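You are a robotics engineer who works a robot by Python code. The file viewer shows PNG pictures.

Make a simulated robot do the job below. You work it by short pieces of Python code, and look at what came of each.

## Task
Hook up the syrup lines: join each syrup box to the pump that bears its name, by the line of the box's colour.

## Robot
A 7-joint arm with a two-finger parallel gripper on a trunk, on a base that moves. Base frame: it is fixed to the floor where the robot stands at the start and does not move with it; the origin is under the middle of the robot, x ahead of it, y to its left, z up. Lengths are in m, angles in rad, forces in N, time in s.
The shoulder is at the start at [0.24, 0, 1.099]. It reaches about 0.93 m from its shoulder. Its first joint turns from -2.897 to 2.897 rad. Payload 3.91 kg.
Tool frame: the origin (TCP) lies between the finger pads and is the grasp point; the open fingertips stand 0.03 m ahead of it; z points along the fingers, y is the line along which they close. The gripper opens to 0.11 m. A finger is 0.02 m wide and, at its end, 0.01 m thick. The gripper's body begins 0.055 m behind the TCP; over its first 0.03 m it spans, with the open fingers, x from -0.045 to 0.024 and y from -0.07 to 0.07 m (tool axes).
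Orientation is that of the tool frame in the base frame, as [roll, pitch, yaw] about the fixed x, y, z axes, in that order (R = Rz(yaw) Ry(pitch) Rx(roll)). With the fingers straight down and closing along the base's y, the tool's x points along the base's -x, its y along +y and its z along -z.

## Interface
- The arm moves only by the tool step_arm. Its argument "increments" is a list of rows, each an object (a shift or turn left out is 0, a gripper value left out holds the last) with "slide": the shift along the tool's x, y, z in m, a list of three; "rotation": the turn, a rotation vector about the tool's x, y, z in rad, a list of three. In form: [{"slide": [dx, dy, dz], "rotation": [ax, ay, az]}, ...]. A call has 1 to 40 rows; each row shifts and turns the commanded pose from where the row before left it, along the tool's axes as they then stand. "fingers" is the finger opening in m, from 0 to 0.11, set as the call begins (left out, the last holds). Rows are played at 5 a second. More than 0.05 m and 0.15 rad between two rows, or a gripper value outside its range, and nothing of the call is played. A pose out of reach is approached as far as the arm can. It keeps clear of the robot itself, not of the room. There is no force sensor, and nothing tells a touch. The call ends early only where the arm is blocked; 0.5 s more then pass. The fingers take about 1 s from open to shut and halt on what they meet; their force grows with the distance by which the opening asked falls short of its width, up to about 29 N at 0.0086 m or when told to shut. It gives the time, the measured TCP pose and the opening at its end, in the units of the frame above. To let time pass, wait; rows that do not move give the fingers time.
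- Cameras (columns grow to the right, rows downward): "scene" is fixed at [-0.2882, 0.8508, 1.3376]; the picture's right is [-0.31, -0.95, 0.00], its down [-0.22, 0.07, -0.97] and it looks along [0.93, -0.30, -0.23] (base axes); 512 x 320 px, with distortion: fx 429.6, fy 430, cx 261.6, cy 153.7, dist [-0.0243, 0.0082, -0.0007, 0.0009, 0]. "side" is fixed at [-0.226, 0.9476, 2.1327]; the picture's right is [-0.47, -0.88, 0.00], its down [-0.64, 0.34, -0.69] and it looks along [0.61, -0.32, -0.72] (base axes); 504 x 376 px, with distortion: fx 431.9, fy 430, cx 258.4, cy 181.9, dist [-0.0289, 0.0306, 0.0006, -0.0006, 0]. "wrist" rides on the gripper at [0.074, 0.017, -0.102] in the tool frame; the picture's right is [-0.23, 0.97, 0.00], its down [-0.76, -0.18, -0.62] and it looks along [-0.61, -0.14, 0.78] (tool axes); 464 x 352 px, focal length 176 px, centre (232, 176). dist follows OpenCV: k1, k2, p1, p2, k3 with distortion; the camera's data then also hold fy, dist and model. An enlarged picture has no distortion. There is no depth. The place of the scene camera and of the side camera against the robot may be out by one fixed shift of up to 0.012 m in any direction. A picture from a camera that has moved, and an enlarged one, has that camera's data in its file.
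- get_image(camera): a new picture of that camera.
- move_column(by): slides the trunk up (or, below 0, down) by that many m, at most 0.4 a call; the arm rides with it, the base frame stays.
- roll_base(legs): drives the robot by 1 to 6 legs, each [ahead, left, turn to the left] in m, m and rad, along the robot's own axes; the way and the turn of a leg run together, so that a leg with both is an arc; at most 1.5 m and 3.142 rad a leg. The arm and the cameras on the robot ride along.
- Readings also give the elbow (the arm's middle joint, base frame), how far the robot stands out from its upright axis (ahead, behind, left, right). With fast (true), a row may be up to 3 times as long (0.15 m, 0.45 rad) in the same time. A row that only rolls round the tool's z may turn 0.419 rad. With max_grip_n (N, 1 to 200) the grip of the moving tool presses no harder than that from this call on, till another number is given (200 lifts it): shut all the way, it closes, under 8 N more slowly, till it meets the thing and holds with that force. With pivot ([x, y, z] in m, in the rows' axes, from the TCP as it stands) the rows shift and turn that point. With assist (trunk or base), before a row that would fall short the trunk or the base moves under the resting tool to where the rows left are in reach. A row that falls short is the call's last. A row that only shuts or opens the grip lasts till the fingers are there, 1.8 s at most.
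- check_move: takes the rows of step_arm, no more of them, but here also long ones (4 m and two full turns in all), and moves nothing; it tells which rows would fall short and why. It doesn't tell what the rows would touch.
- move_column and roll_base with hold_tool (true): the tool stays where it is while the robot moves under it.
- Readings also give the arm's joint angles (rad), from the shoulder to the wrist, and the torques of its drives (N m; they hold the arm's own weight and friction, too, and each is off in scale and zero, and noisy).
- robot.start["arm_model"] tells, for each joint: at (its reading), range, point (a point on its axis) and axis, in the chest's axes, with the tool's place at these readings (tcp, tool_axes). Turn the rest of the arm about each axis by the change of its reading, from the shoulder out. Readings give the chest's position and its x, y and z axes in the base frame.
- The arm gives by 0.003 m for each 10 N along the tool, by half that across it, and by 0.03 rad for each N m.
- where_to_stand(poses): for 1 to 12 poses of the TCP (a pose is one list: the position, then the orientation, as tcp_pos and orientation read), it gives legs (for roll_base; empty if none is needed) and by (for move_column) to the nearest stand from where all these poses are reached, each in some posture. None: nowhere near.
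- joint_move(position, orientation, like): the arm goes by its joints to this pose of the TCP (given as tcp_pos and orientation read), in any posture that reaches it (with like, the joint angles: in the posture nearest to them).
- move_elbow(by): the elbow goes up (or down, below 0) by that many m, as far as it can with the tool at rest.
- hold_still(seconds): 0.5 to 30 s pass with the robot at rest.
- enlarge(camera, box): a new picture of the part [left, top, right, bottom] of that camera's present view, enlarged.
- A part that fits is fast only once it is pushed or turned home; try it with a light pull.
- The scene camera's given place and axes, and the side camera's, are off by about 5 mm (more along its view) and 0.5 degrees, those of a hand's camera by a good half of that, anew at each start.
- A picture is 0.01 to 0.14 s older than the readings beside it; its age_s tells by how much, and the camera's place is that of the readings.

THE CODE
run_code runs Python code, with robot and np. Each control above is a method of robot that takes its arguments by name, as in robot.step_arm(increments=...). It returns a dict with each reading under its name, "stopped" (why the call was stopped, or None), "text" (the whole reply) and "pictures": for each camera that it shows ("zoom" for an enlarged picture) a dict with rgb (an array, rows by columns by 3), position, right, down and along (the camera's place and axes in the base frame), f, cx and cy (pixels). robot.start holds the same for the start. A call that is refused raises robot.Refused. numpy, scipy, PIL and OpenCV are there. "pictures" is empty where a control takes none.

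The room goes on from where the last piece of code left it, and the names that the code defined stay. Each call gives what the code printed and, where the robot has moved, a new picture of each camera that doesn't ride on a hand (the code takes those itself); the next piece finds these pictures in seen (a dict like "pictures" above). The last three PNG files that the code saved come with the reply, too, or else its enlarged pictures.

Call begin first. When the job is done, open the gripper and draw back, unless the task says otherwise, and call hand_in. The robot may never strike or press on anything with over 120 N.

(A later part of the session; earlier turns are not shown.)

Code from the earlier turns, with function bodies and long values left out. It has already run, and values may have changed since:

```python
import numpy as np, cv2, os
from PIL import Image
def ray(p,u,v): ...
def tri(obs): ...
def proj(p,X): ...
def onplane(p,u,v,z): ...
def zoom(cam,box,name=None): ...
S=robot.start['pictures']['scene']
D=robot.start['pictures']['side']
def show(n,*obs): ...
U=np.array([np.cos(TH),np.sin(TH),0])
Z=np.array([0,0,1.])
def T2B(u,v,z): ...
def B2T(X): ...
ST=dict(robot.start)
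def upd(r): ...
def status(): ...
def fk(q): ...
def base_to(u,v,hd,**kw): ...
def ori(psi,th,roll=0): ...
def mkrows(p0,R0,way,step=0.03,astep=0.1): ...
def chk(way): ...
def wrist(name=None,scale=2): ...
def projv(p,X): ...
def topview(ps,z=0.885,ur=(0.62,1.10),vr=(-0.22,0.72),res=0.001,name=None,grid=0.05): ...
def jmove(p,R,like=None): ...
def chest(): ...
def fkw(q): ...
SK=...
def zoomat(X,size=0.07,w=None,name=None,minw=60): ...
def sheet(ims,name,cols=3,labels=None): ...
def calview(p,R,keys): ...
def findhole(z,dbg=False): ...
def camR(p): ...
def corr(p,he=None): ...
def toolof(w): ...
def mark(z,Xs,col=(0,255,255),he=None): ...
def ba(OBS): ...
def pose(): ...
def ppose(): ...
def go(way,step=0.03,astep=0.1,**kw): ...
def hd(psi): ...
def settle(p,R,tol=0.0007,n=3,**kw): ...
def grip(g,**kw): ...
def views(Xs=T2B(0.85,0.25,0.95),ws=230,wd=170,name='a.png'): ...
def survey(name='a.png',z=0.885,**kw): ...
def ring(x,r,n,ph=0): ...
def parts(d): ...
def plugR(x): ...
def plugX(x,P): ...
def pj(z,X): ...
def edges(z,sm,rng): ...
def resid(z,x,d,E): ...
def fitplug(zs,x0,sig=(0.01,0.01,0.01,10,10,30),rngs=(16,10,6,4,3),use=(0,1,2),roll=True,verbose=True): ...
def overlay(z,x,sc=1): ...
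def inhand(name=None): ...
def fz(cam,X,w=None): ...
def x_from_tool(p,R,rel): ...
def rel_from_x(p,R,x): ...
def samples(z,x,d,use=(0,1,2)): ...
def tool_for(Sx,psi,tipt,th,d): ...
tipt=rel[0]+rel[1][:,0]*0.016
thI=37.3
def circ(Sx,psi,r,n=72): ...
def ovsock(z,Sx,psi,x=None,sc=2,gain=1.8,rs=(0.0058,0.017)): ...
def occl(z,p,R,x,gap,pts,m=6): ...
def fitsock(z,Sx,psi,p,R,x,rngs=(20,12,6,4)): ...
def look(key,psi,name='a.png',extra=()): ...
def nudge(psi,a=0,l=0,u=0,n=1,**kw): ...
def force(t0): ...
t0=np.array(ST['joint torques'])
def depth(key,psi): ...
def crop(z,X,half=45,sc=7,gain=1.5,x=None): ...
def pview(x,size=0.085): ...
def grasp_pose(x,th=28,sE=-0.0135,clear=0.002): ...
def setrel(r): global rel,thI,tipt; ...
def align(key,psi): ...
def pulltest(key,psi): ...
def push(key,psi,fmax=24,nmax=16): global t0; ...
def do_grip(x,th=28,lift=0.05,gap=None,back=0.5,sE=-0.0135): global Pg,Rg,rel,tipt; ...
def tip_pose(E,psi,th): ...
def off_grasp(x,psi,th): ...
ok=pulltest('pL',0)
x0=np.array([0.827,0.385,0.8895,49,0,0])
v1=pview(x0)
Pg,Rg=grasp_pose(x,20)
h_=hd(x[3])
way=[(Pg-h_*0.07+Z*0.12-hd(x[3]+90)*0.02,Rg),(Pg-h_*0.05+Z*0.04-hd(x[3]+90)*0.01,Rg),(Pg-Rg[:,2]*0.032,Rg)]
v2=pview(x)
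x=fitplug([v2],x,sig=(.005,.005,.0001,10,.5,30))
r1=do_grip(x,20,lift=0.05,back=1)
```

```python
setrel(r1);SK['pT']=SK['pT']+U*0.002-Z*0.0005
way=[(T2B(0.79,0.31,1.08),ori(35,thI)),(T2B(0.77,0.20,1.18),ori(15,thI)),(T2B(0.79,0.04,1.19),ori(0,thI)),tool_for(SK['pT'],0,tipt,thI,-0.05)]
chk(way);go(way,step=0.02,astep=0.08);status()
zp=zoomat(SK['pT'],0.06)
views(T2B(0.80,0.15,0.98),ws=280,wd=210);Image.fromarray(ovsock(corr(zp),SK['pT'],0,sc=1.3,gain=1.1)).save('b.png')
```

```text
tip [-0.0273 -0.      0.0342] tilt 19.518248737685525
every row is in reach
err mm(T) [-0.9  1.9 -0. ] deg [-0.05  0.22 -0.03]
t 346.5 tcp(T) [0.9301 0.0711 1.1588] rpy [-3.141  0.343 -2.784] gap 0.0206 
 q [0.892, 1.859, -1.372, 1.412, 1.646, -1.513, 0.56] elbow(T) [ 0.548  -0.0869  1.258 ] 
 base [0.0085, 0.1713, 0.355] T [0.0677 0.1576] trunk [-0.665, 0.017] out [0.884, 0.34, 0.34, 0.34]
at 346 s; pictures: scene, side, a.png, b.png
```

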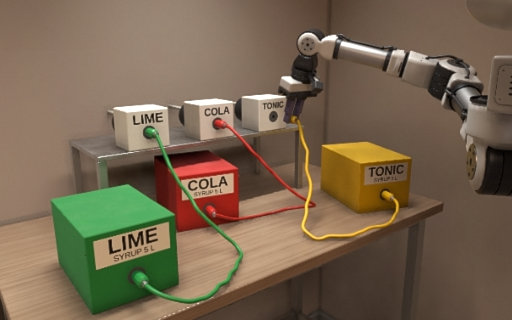

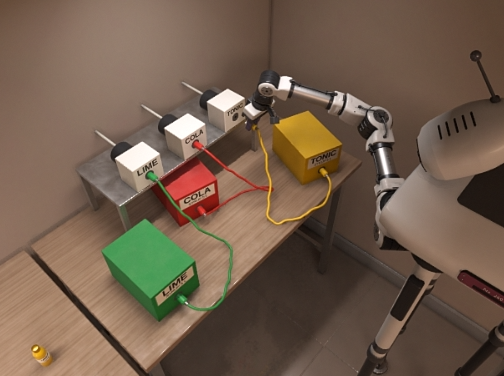

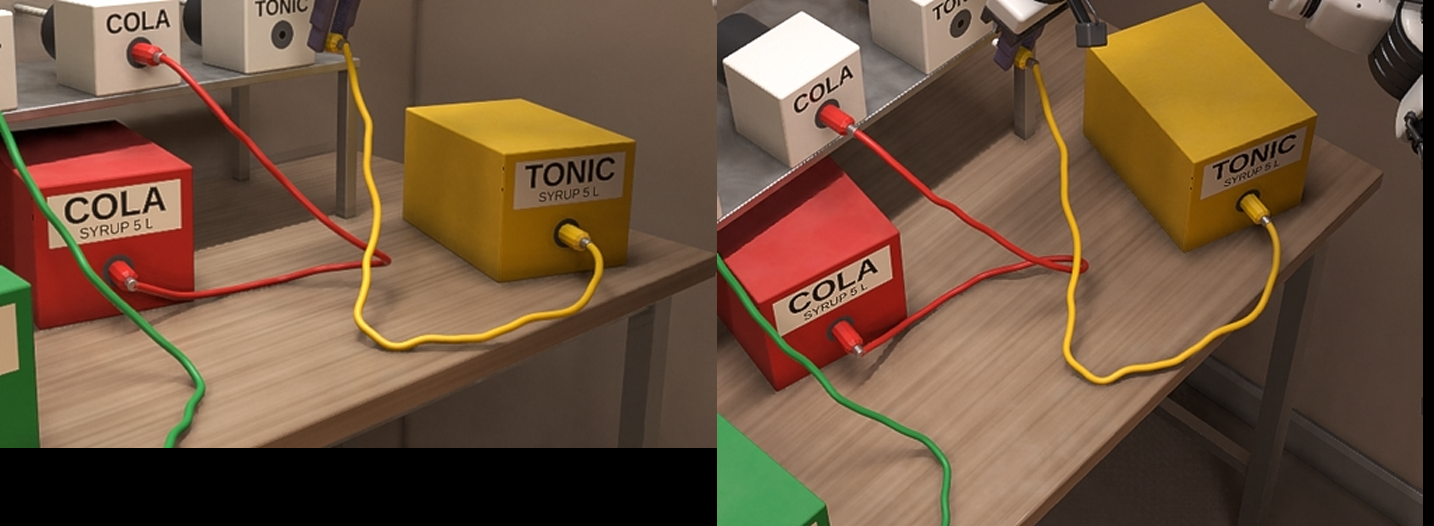

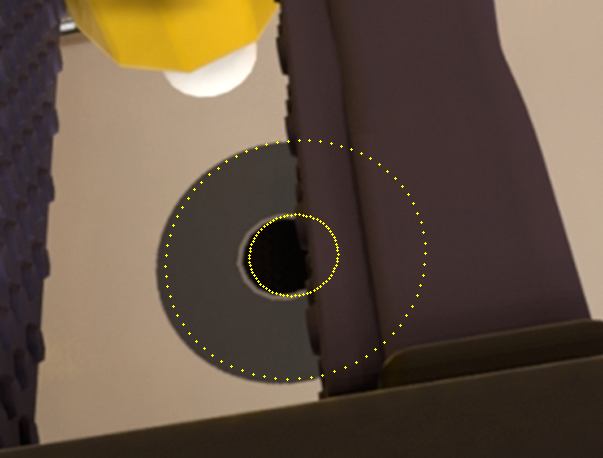

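```python
off=align('pT',0)
nudge(0,-0.002-off[0],-off[1]*0.5,-off[2]*0.5,n=2);off=look('pT',0)
```

```text
err mm(T) [ 0.  -1.4  1.1] deg [-0.06  0.12  0.  ]
sock shift mm [-0.9  0.2] n 74 inl 50
tip-socket mm (along,left,up) [-14.    2.3  -1.2] plug yaw,pitch [0.4 0.1]
sock shift mm [-0.1  1.1] n 48 inl 35
tip-socket mm (along,left,up) [-8.5  0.1  0.2] plug yaw,pitch [0.4 0.2]
sock shift mm [0.  0.4] n 39 inl 29
tip-socket mm (along,left,up) [-4.   0.5  1.1] plug yaw,pitch [0.4 0.1]
sock shift mm [ 0.  -0.9] n 48 inl 28
tip-socket mm (along,left,up) [-3.3  0.4 -0.3] plug yaw,pitch [0.4 0.2]
sock shift mm [-0.5  1. ] n 51 inl 28
tip-socket mm (along,left,up) [-1.9  1.1 -0.8] plug yaw,pitch [0.4 0.2]
at 350 s; pictures: scene, side, a.png
```

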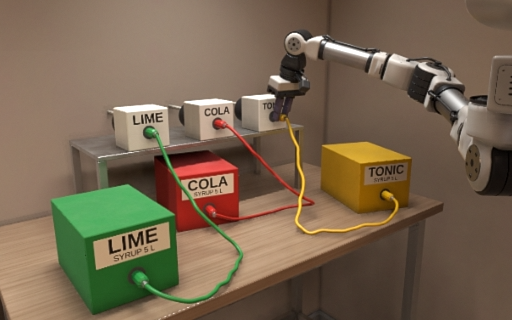

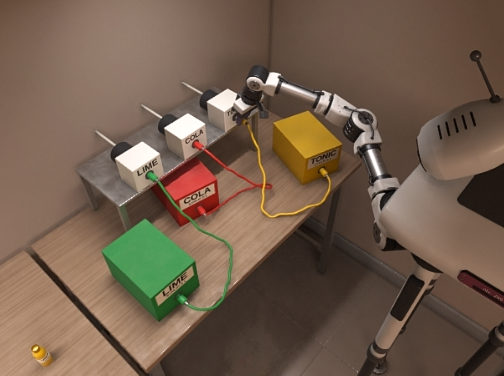

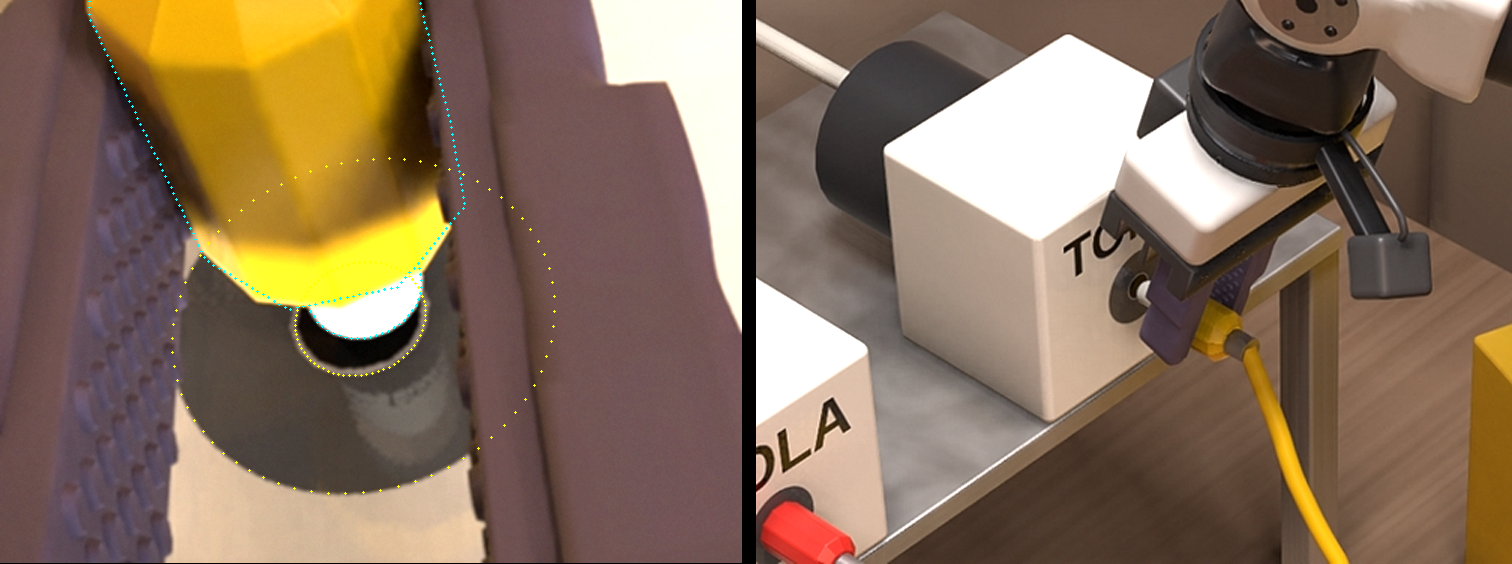

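```python
nudge(0,0.0005,-0.0011,0.0004,n=1);off=look('pT',0)
```

```text
sock shift mm [-0.9 -0.8] n 31 inl 25
tip-socket mm (along,left,up) [-2.6 -0.7  1. ] plug yaw,pitch [0.4 0.1]
at 351 s; pictures: scene, side, a.png
```

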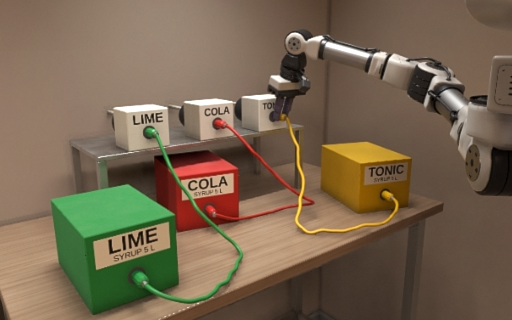

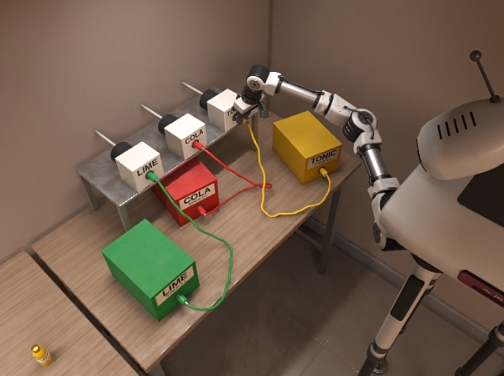

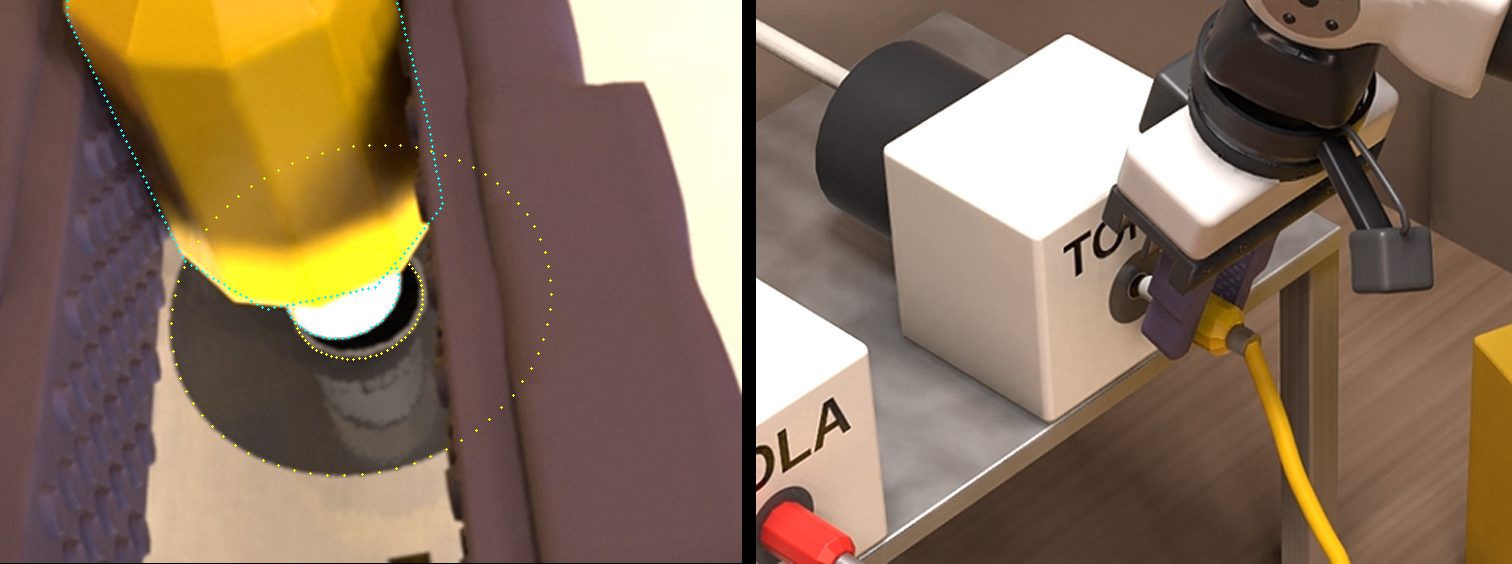

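```python
nudge(0,0.001,0.0004,-0.0007,n=1);off=look('pT',0,name='b.png')
if np.hypot(off[1],off[2])<0.0011:
    h=push('pT',0,fmax=22);off=look('pT',0)
```

```text
sock shift mm [-0.7 -0.3] n 38 inl 27
tip-socket mm (along,left,up) [-1.8  0.2  0.7] plug yaw,pitch [0.5 0.2]
3 [ 2.2 -0.7 -0.2] [-0.6  0.2  1. ]
6 [ 5.3 -2.3 -1.5] [0.6 0.7 1.5]
9 [ 6.7 -0.6 -1.1] [ 4.1 -0.2  1.4]
12 [10.4 -0.8 -1.1] [4.7 0.5 2.3]
15 [12.4 -1.7 -1.1] [ 7.3 -0.6  1.5]
18 [11.9 -1.7 -1.4] [11.3  0.7  1.8]
21 [17.3 -0.4 -0.6] [12.1  1.2  1.7]
24 [18.3 -1.1 -1.1] [14.4 -0.   3.7]
27 [16.  -1.9 -1.7] [24.7 -1.1  3.3]
stop
sock shift mm [-2.2 -1.3] n 18 inl 18
tip-socket mm (along,left,up) [16.   0.3 -0.4] plug yaw,pitch [ 0.5 -1.3]
at 358 s; pictures: scene, side, b.png, a.png
```

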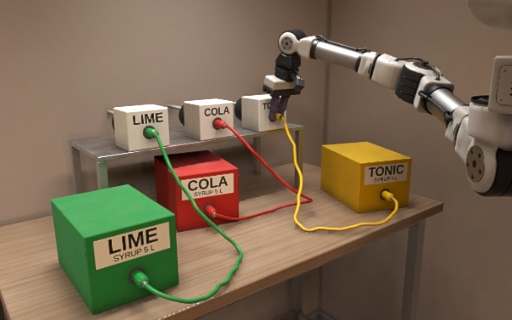

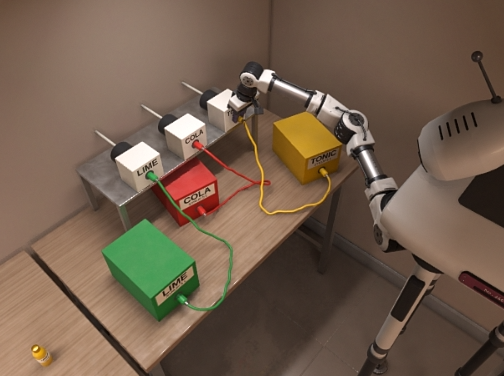

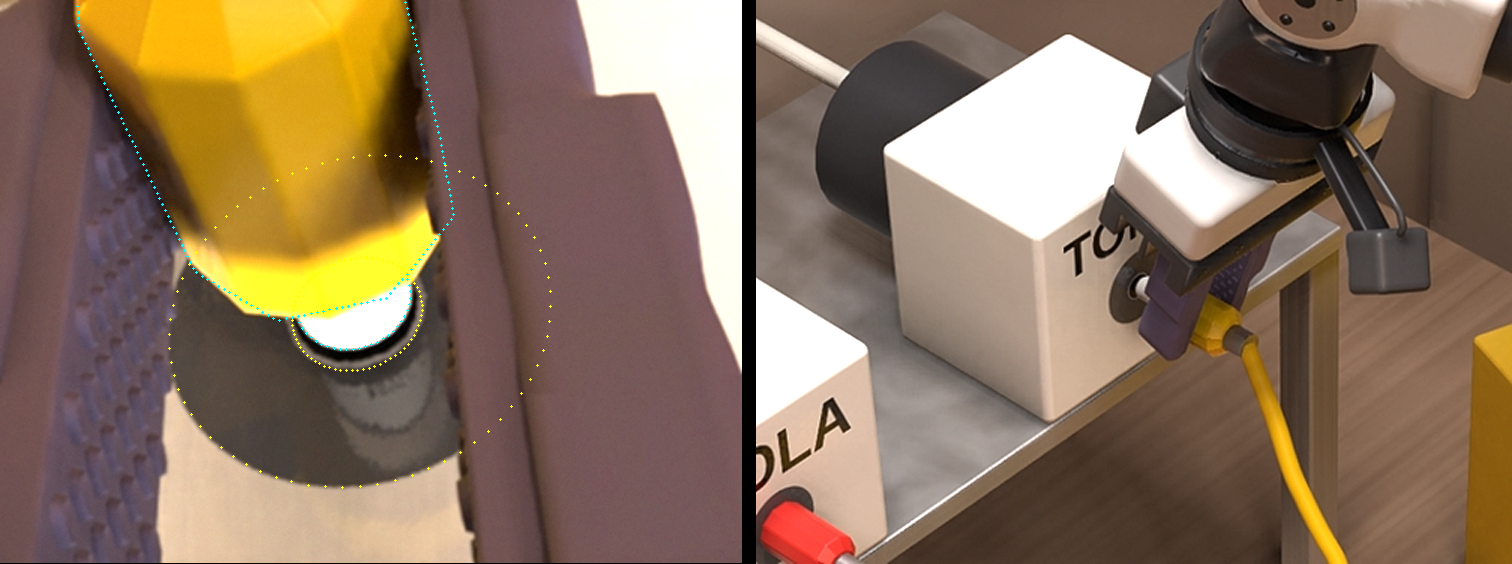

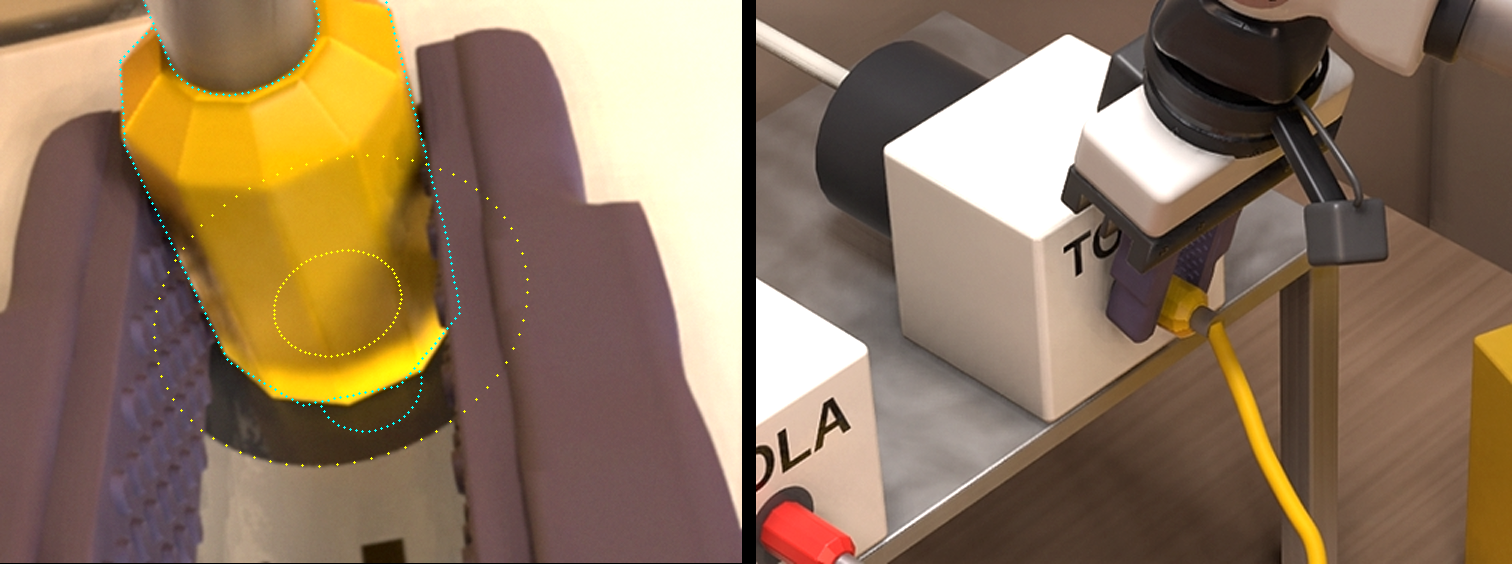

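```python
ok=pulltest('pT',0)
if ok:
    grip(0.04);p,R=pose()
    go([(p-R[:,2]*0.045,R),(p-R[:,2]*0.06+Z*0.03-U*0.08,R)],step=0.015)
    go([(T2B(0.66,0.05,1.26),ori(0,15))],fingers=0.11)
    upd(robot.hold_still(seconds=5));status()
    keys=['bL','pL','bC','pC','bT','pT'];PS={'bL':0,'pL':0,'bC':-12,'pC':0,'bT':-19.5,'pT':0}
    ims=[];ims2=[]
    for k in keys:
        X=SK[k]-hd(PS[k])*0.012
        ims.append(crop(fz('side',SK[k]),X,half=62,sc=4,gain=1.15));ims2.append(crop(fz('scene',SK[k]),X,half=83,sc=3,gain=1.15))
    sheet(ims,'a.png',3,keys);sheet(ims2,'b.png',3,keys)
```

```text
-0.004 [18.9 -0.2 -2.2] [18.1 -0.6  2. ]
-0.004 [17.6 -0.  -0.8] [ 3.6  1.3 -0.1]
-0.0025 [16.7 -1.2 -0.8] [-5.6 -0.9  0.1]
held [17.2 -0.2 -1.9] [2.8 0.7 1.4]
gap 0.0394
err mm(T) [-2.5 -1.8 -0.5] deg [-0.03  0.04 -0.05]
err mm(T) [2.6 3.5 0.3] deg [-0.33  0.1  -0.02]
t 371.8 tcp(T) [0.6572 0.047  1.2595] rpy [ 3.136  0.262 -2.788] gap 0.1095 
 q [1.471, 1.908, -0.86, 2.03, 2.049, -1.799, 0.768] elbow(T) [ 0.3678 -0.1721  1.2922] 
 base [0.0085, 0.1713, 0.355] T [0.0677 0.1576] trunk [-0.665, 0.017] out [0.617, 0.34, 0.34, 0.401]
at 372 s; pictures: scene, side, a.png, b.png
```

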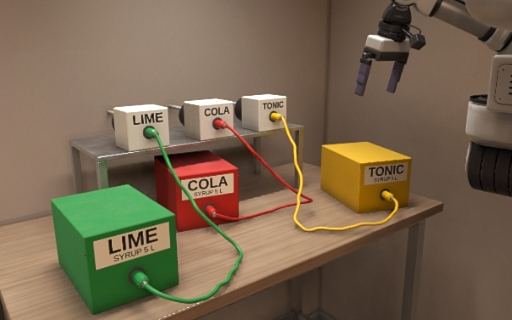

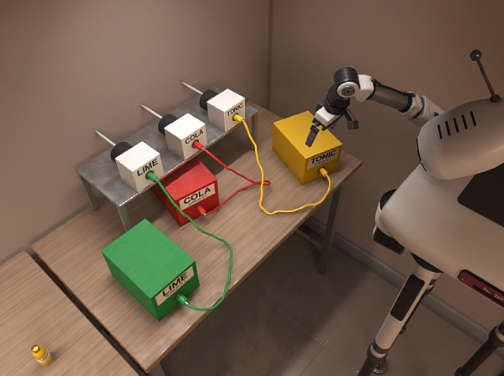

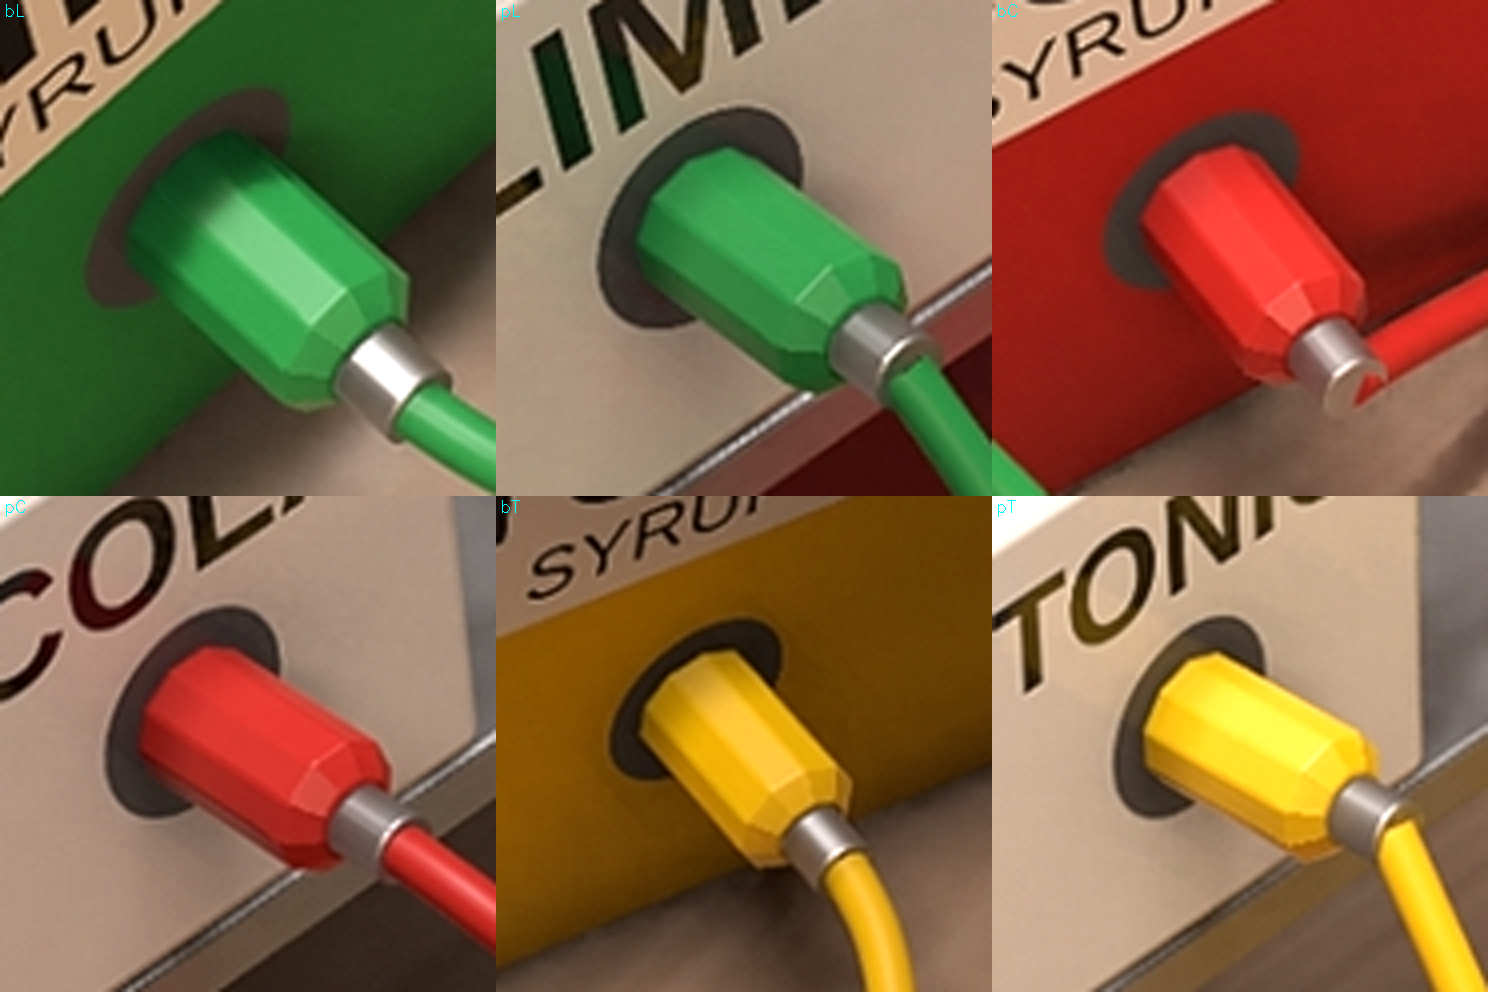

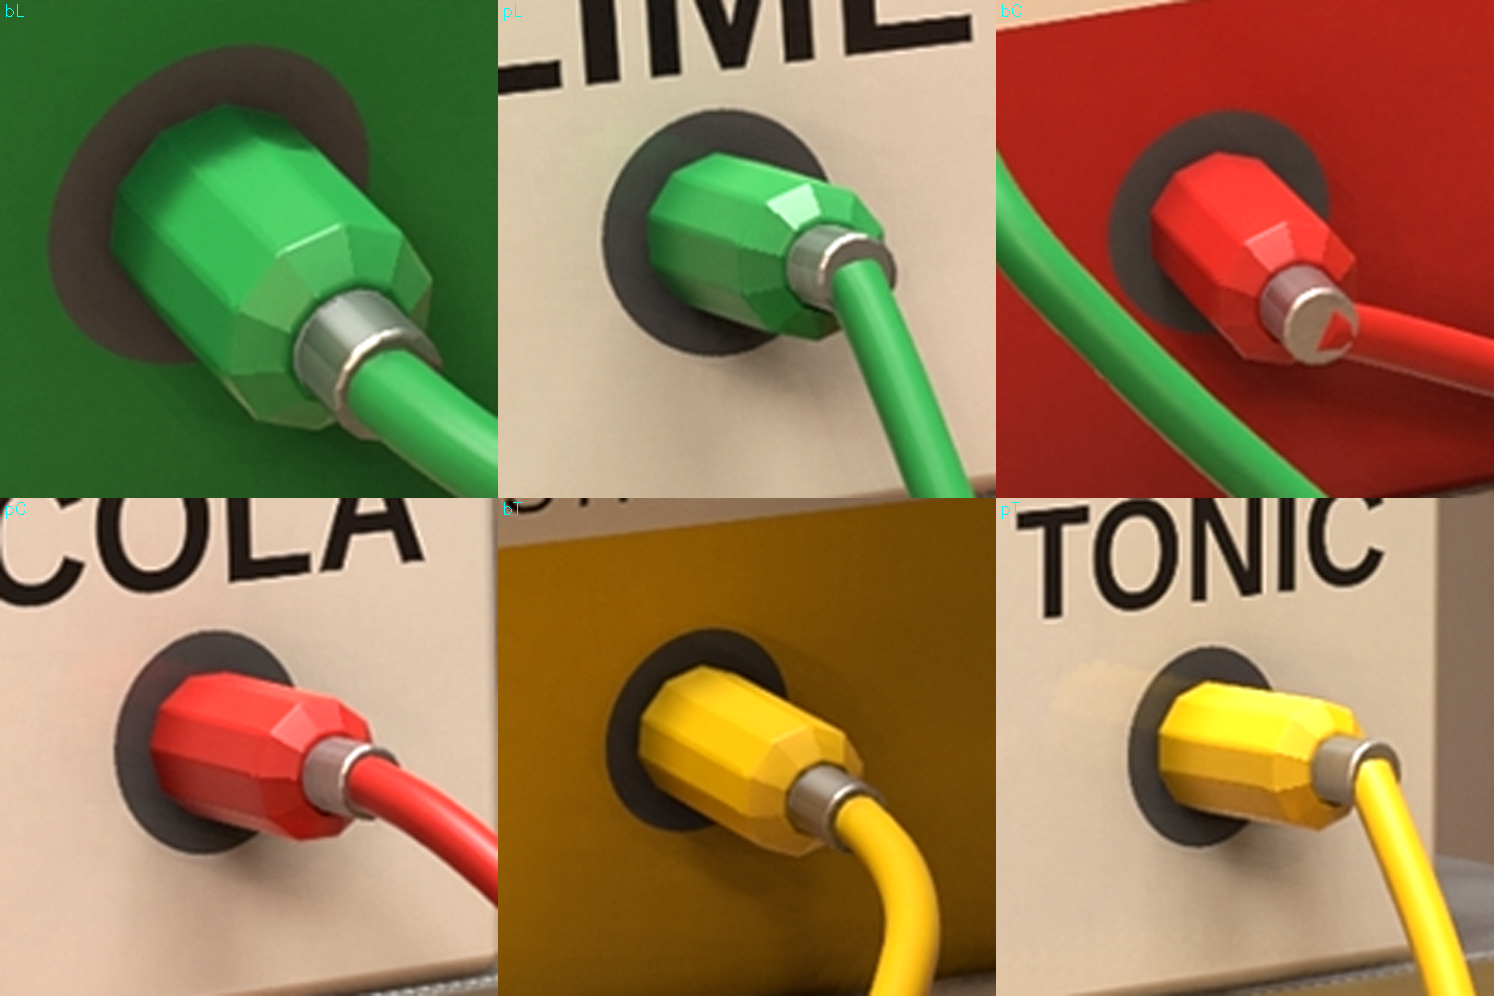

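```python
ims=[]
for cam,P0 in(('scene',S),('side',D)):
    n=robot.get_image(camera=cam)['pictures'][cam]
    b=(P0['rgb'].astype(float)/2+n['rgb'].astype(float)/2).astype(np.uint8)
    ims.append(cv2.resize(b,None,fx=1.5,fy=1.5,interpolation=cv2.INTER_CUBIC))
sheet(ims,'a.png',2);print(ST['finger_gap'])
```

```text
0.1095
at 372 s; pictures: a.png
```

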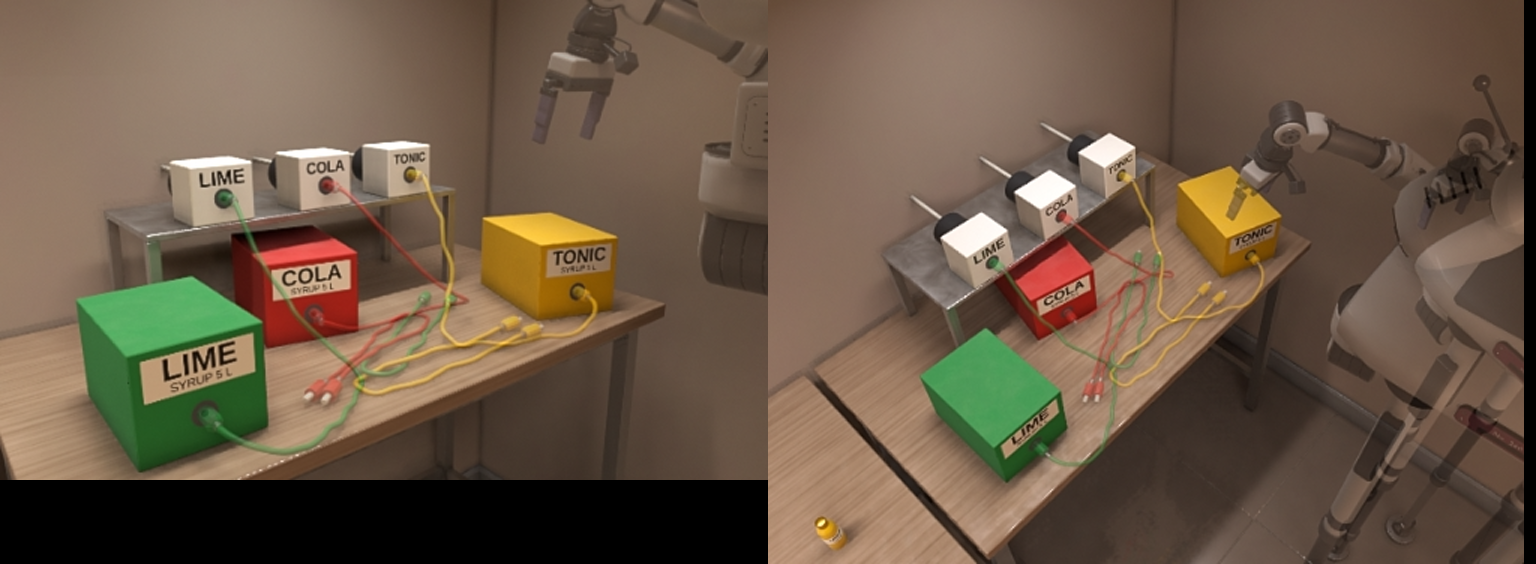

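Request:
hand_in()

```text
Handed in.
```

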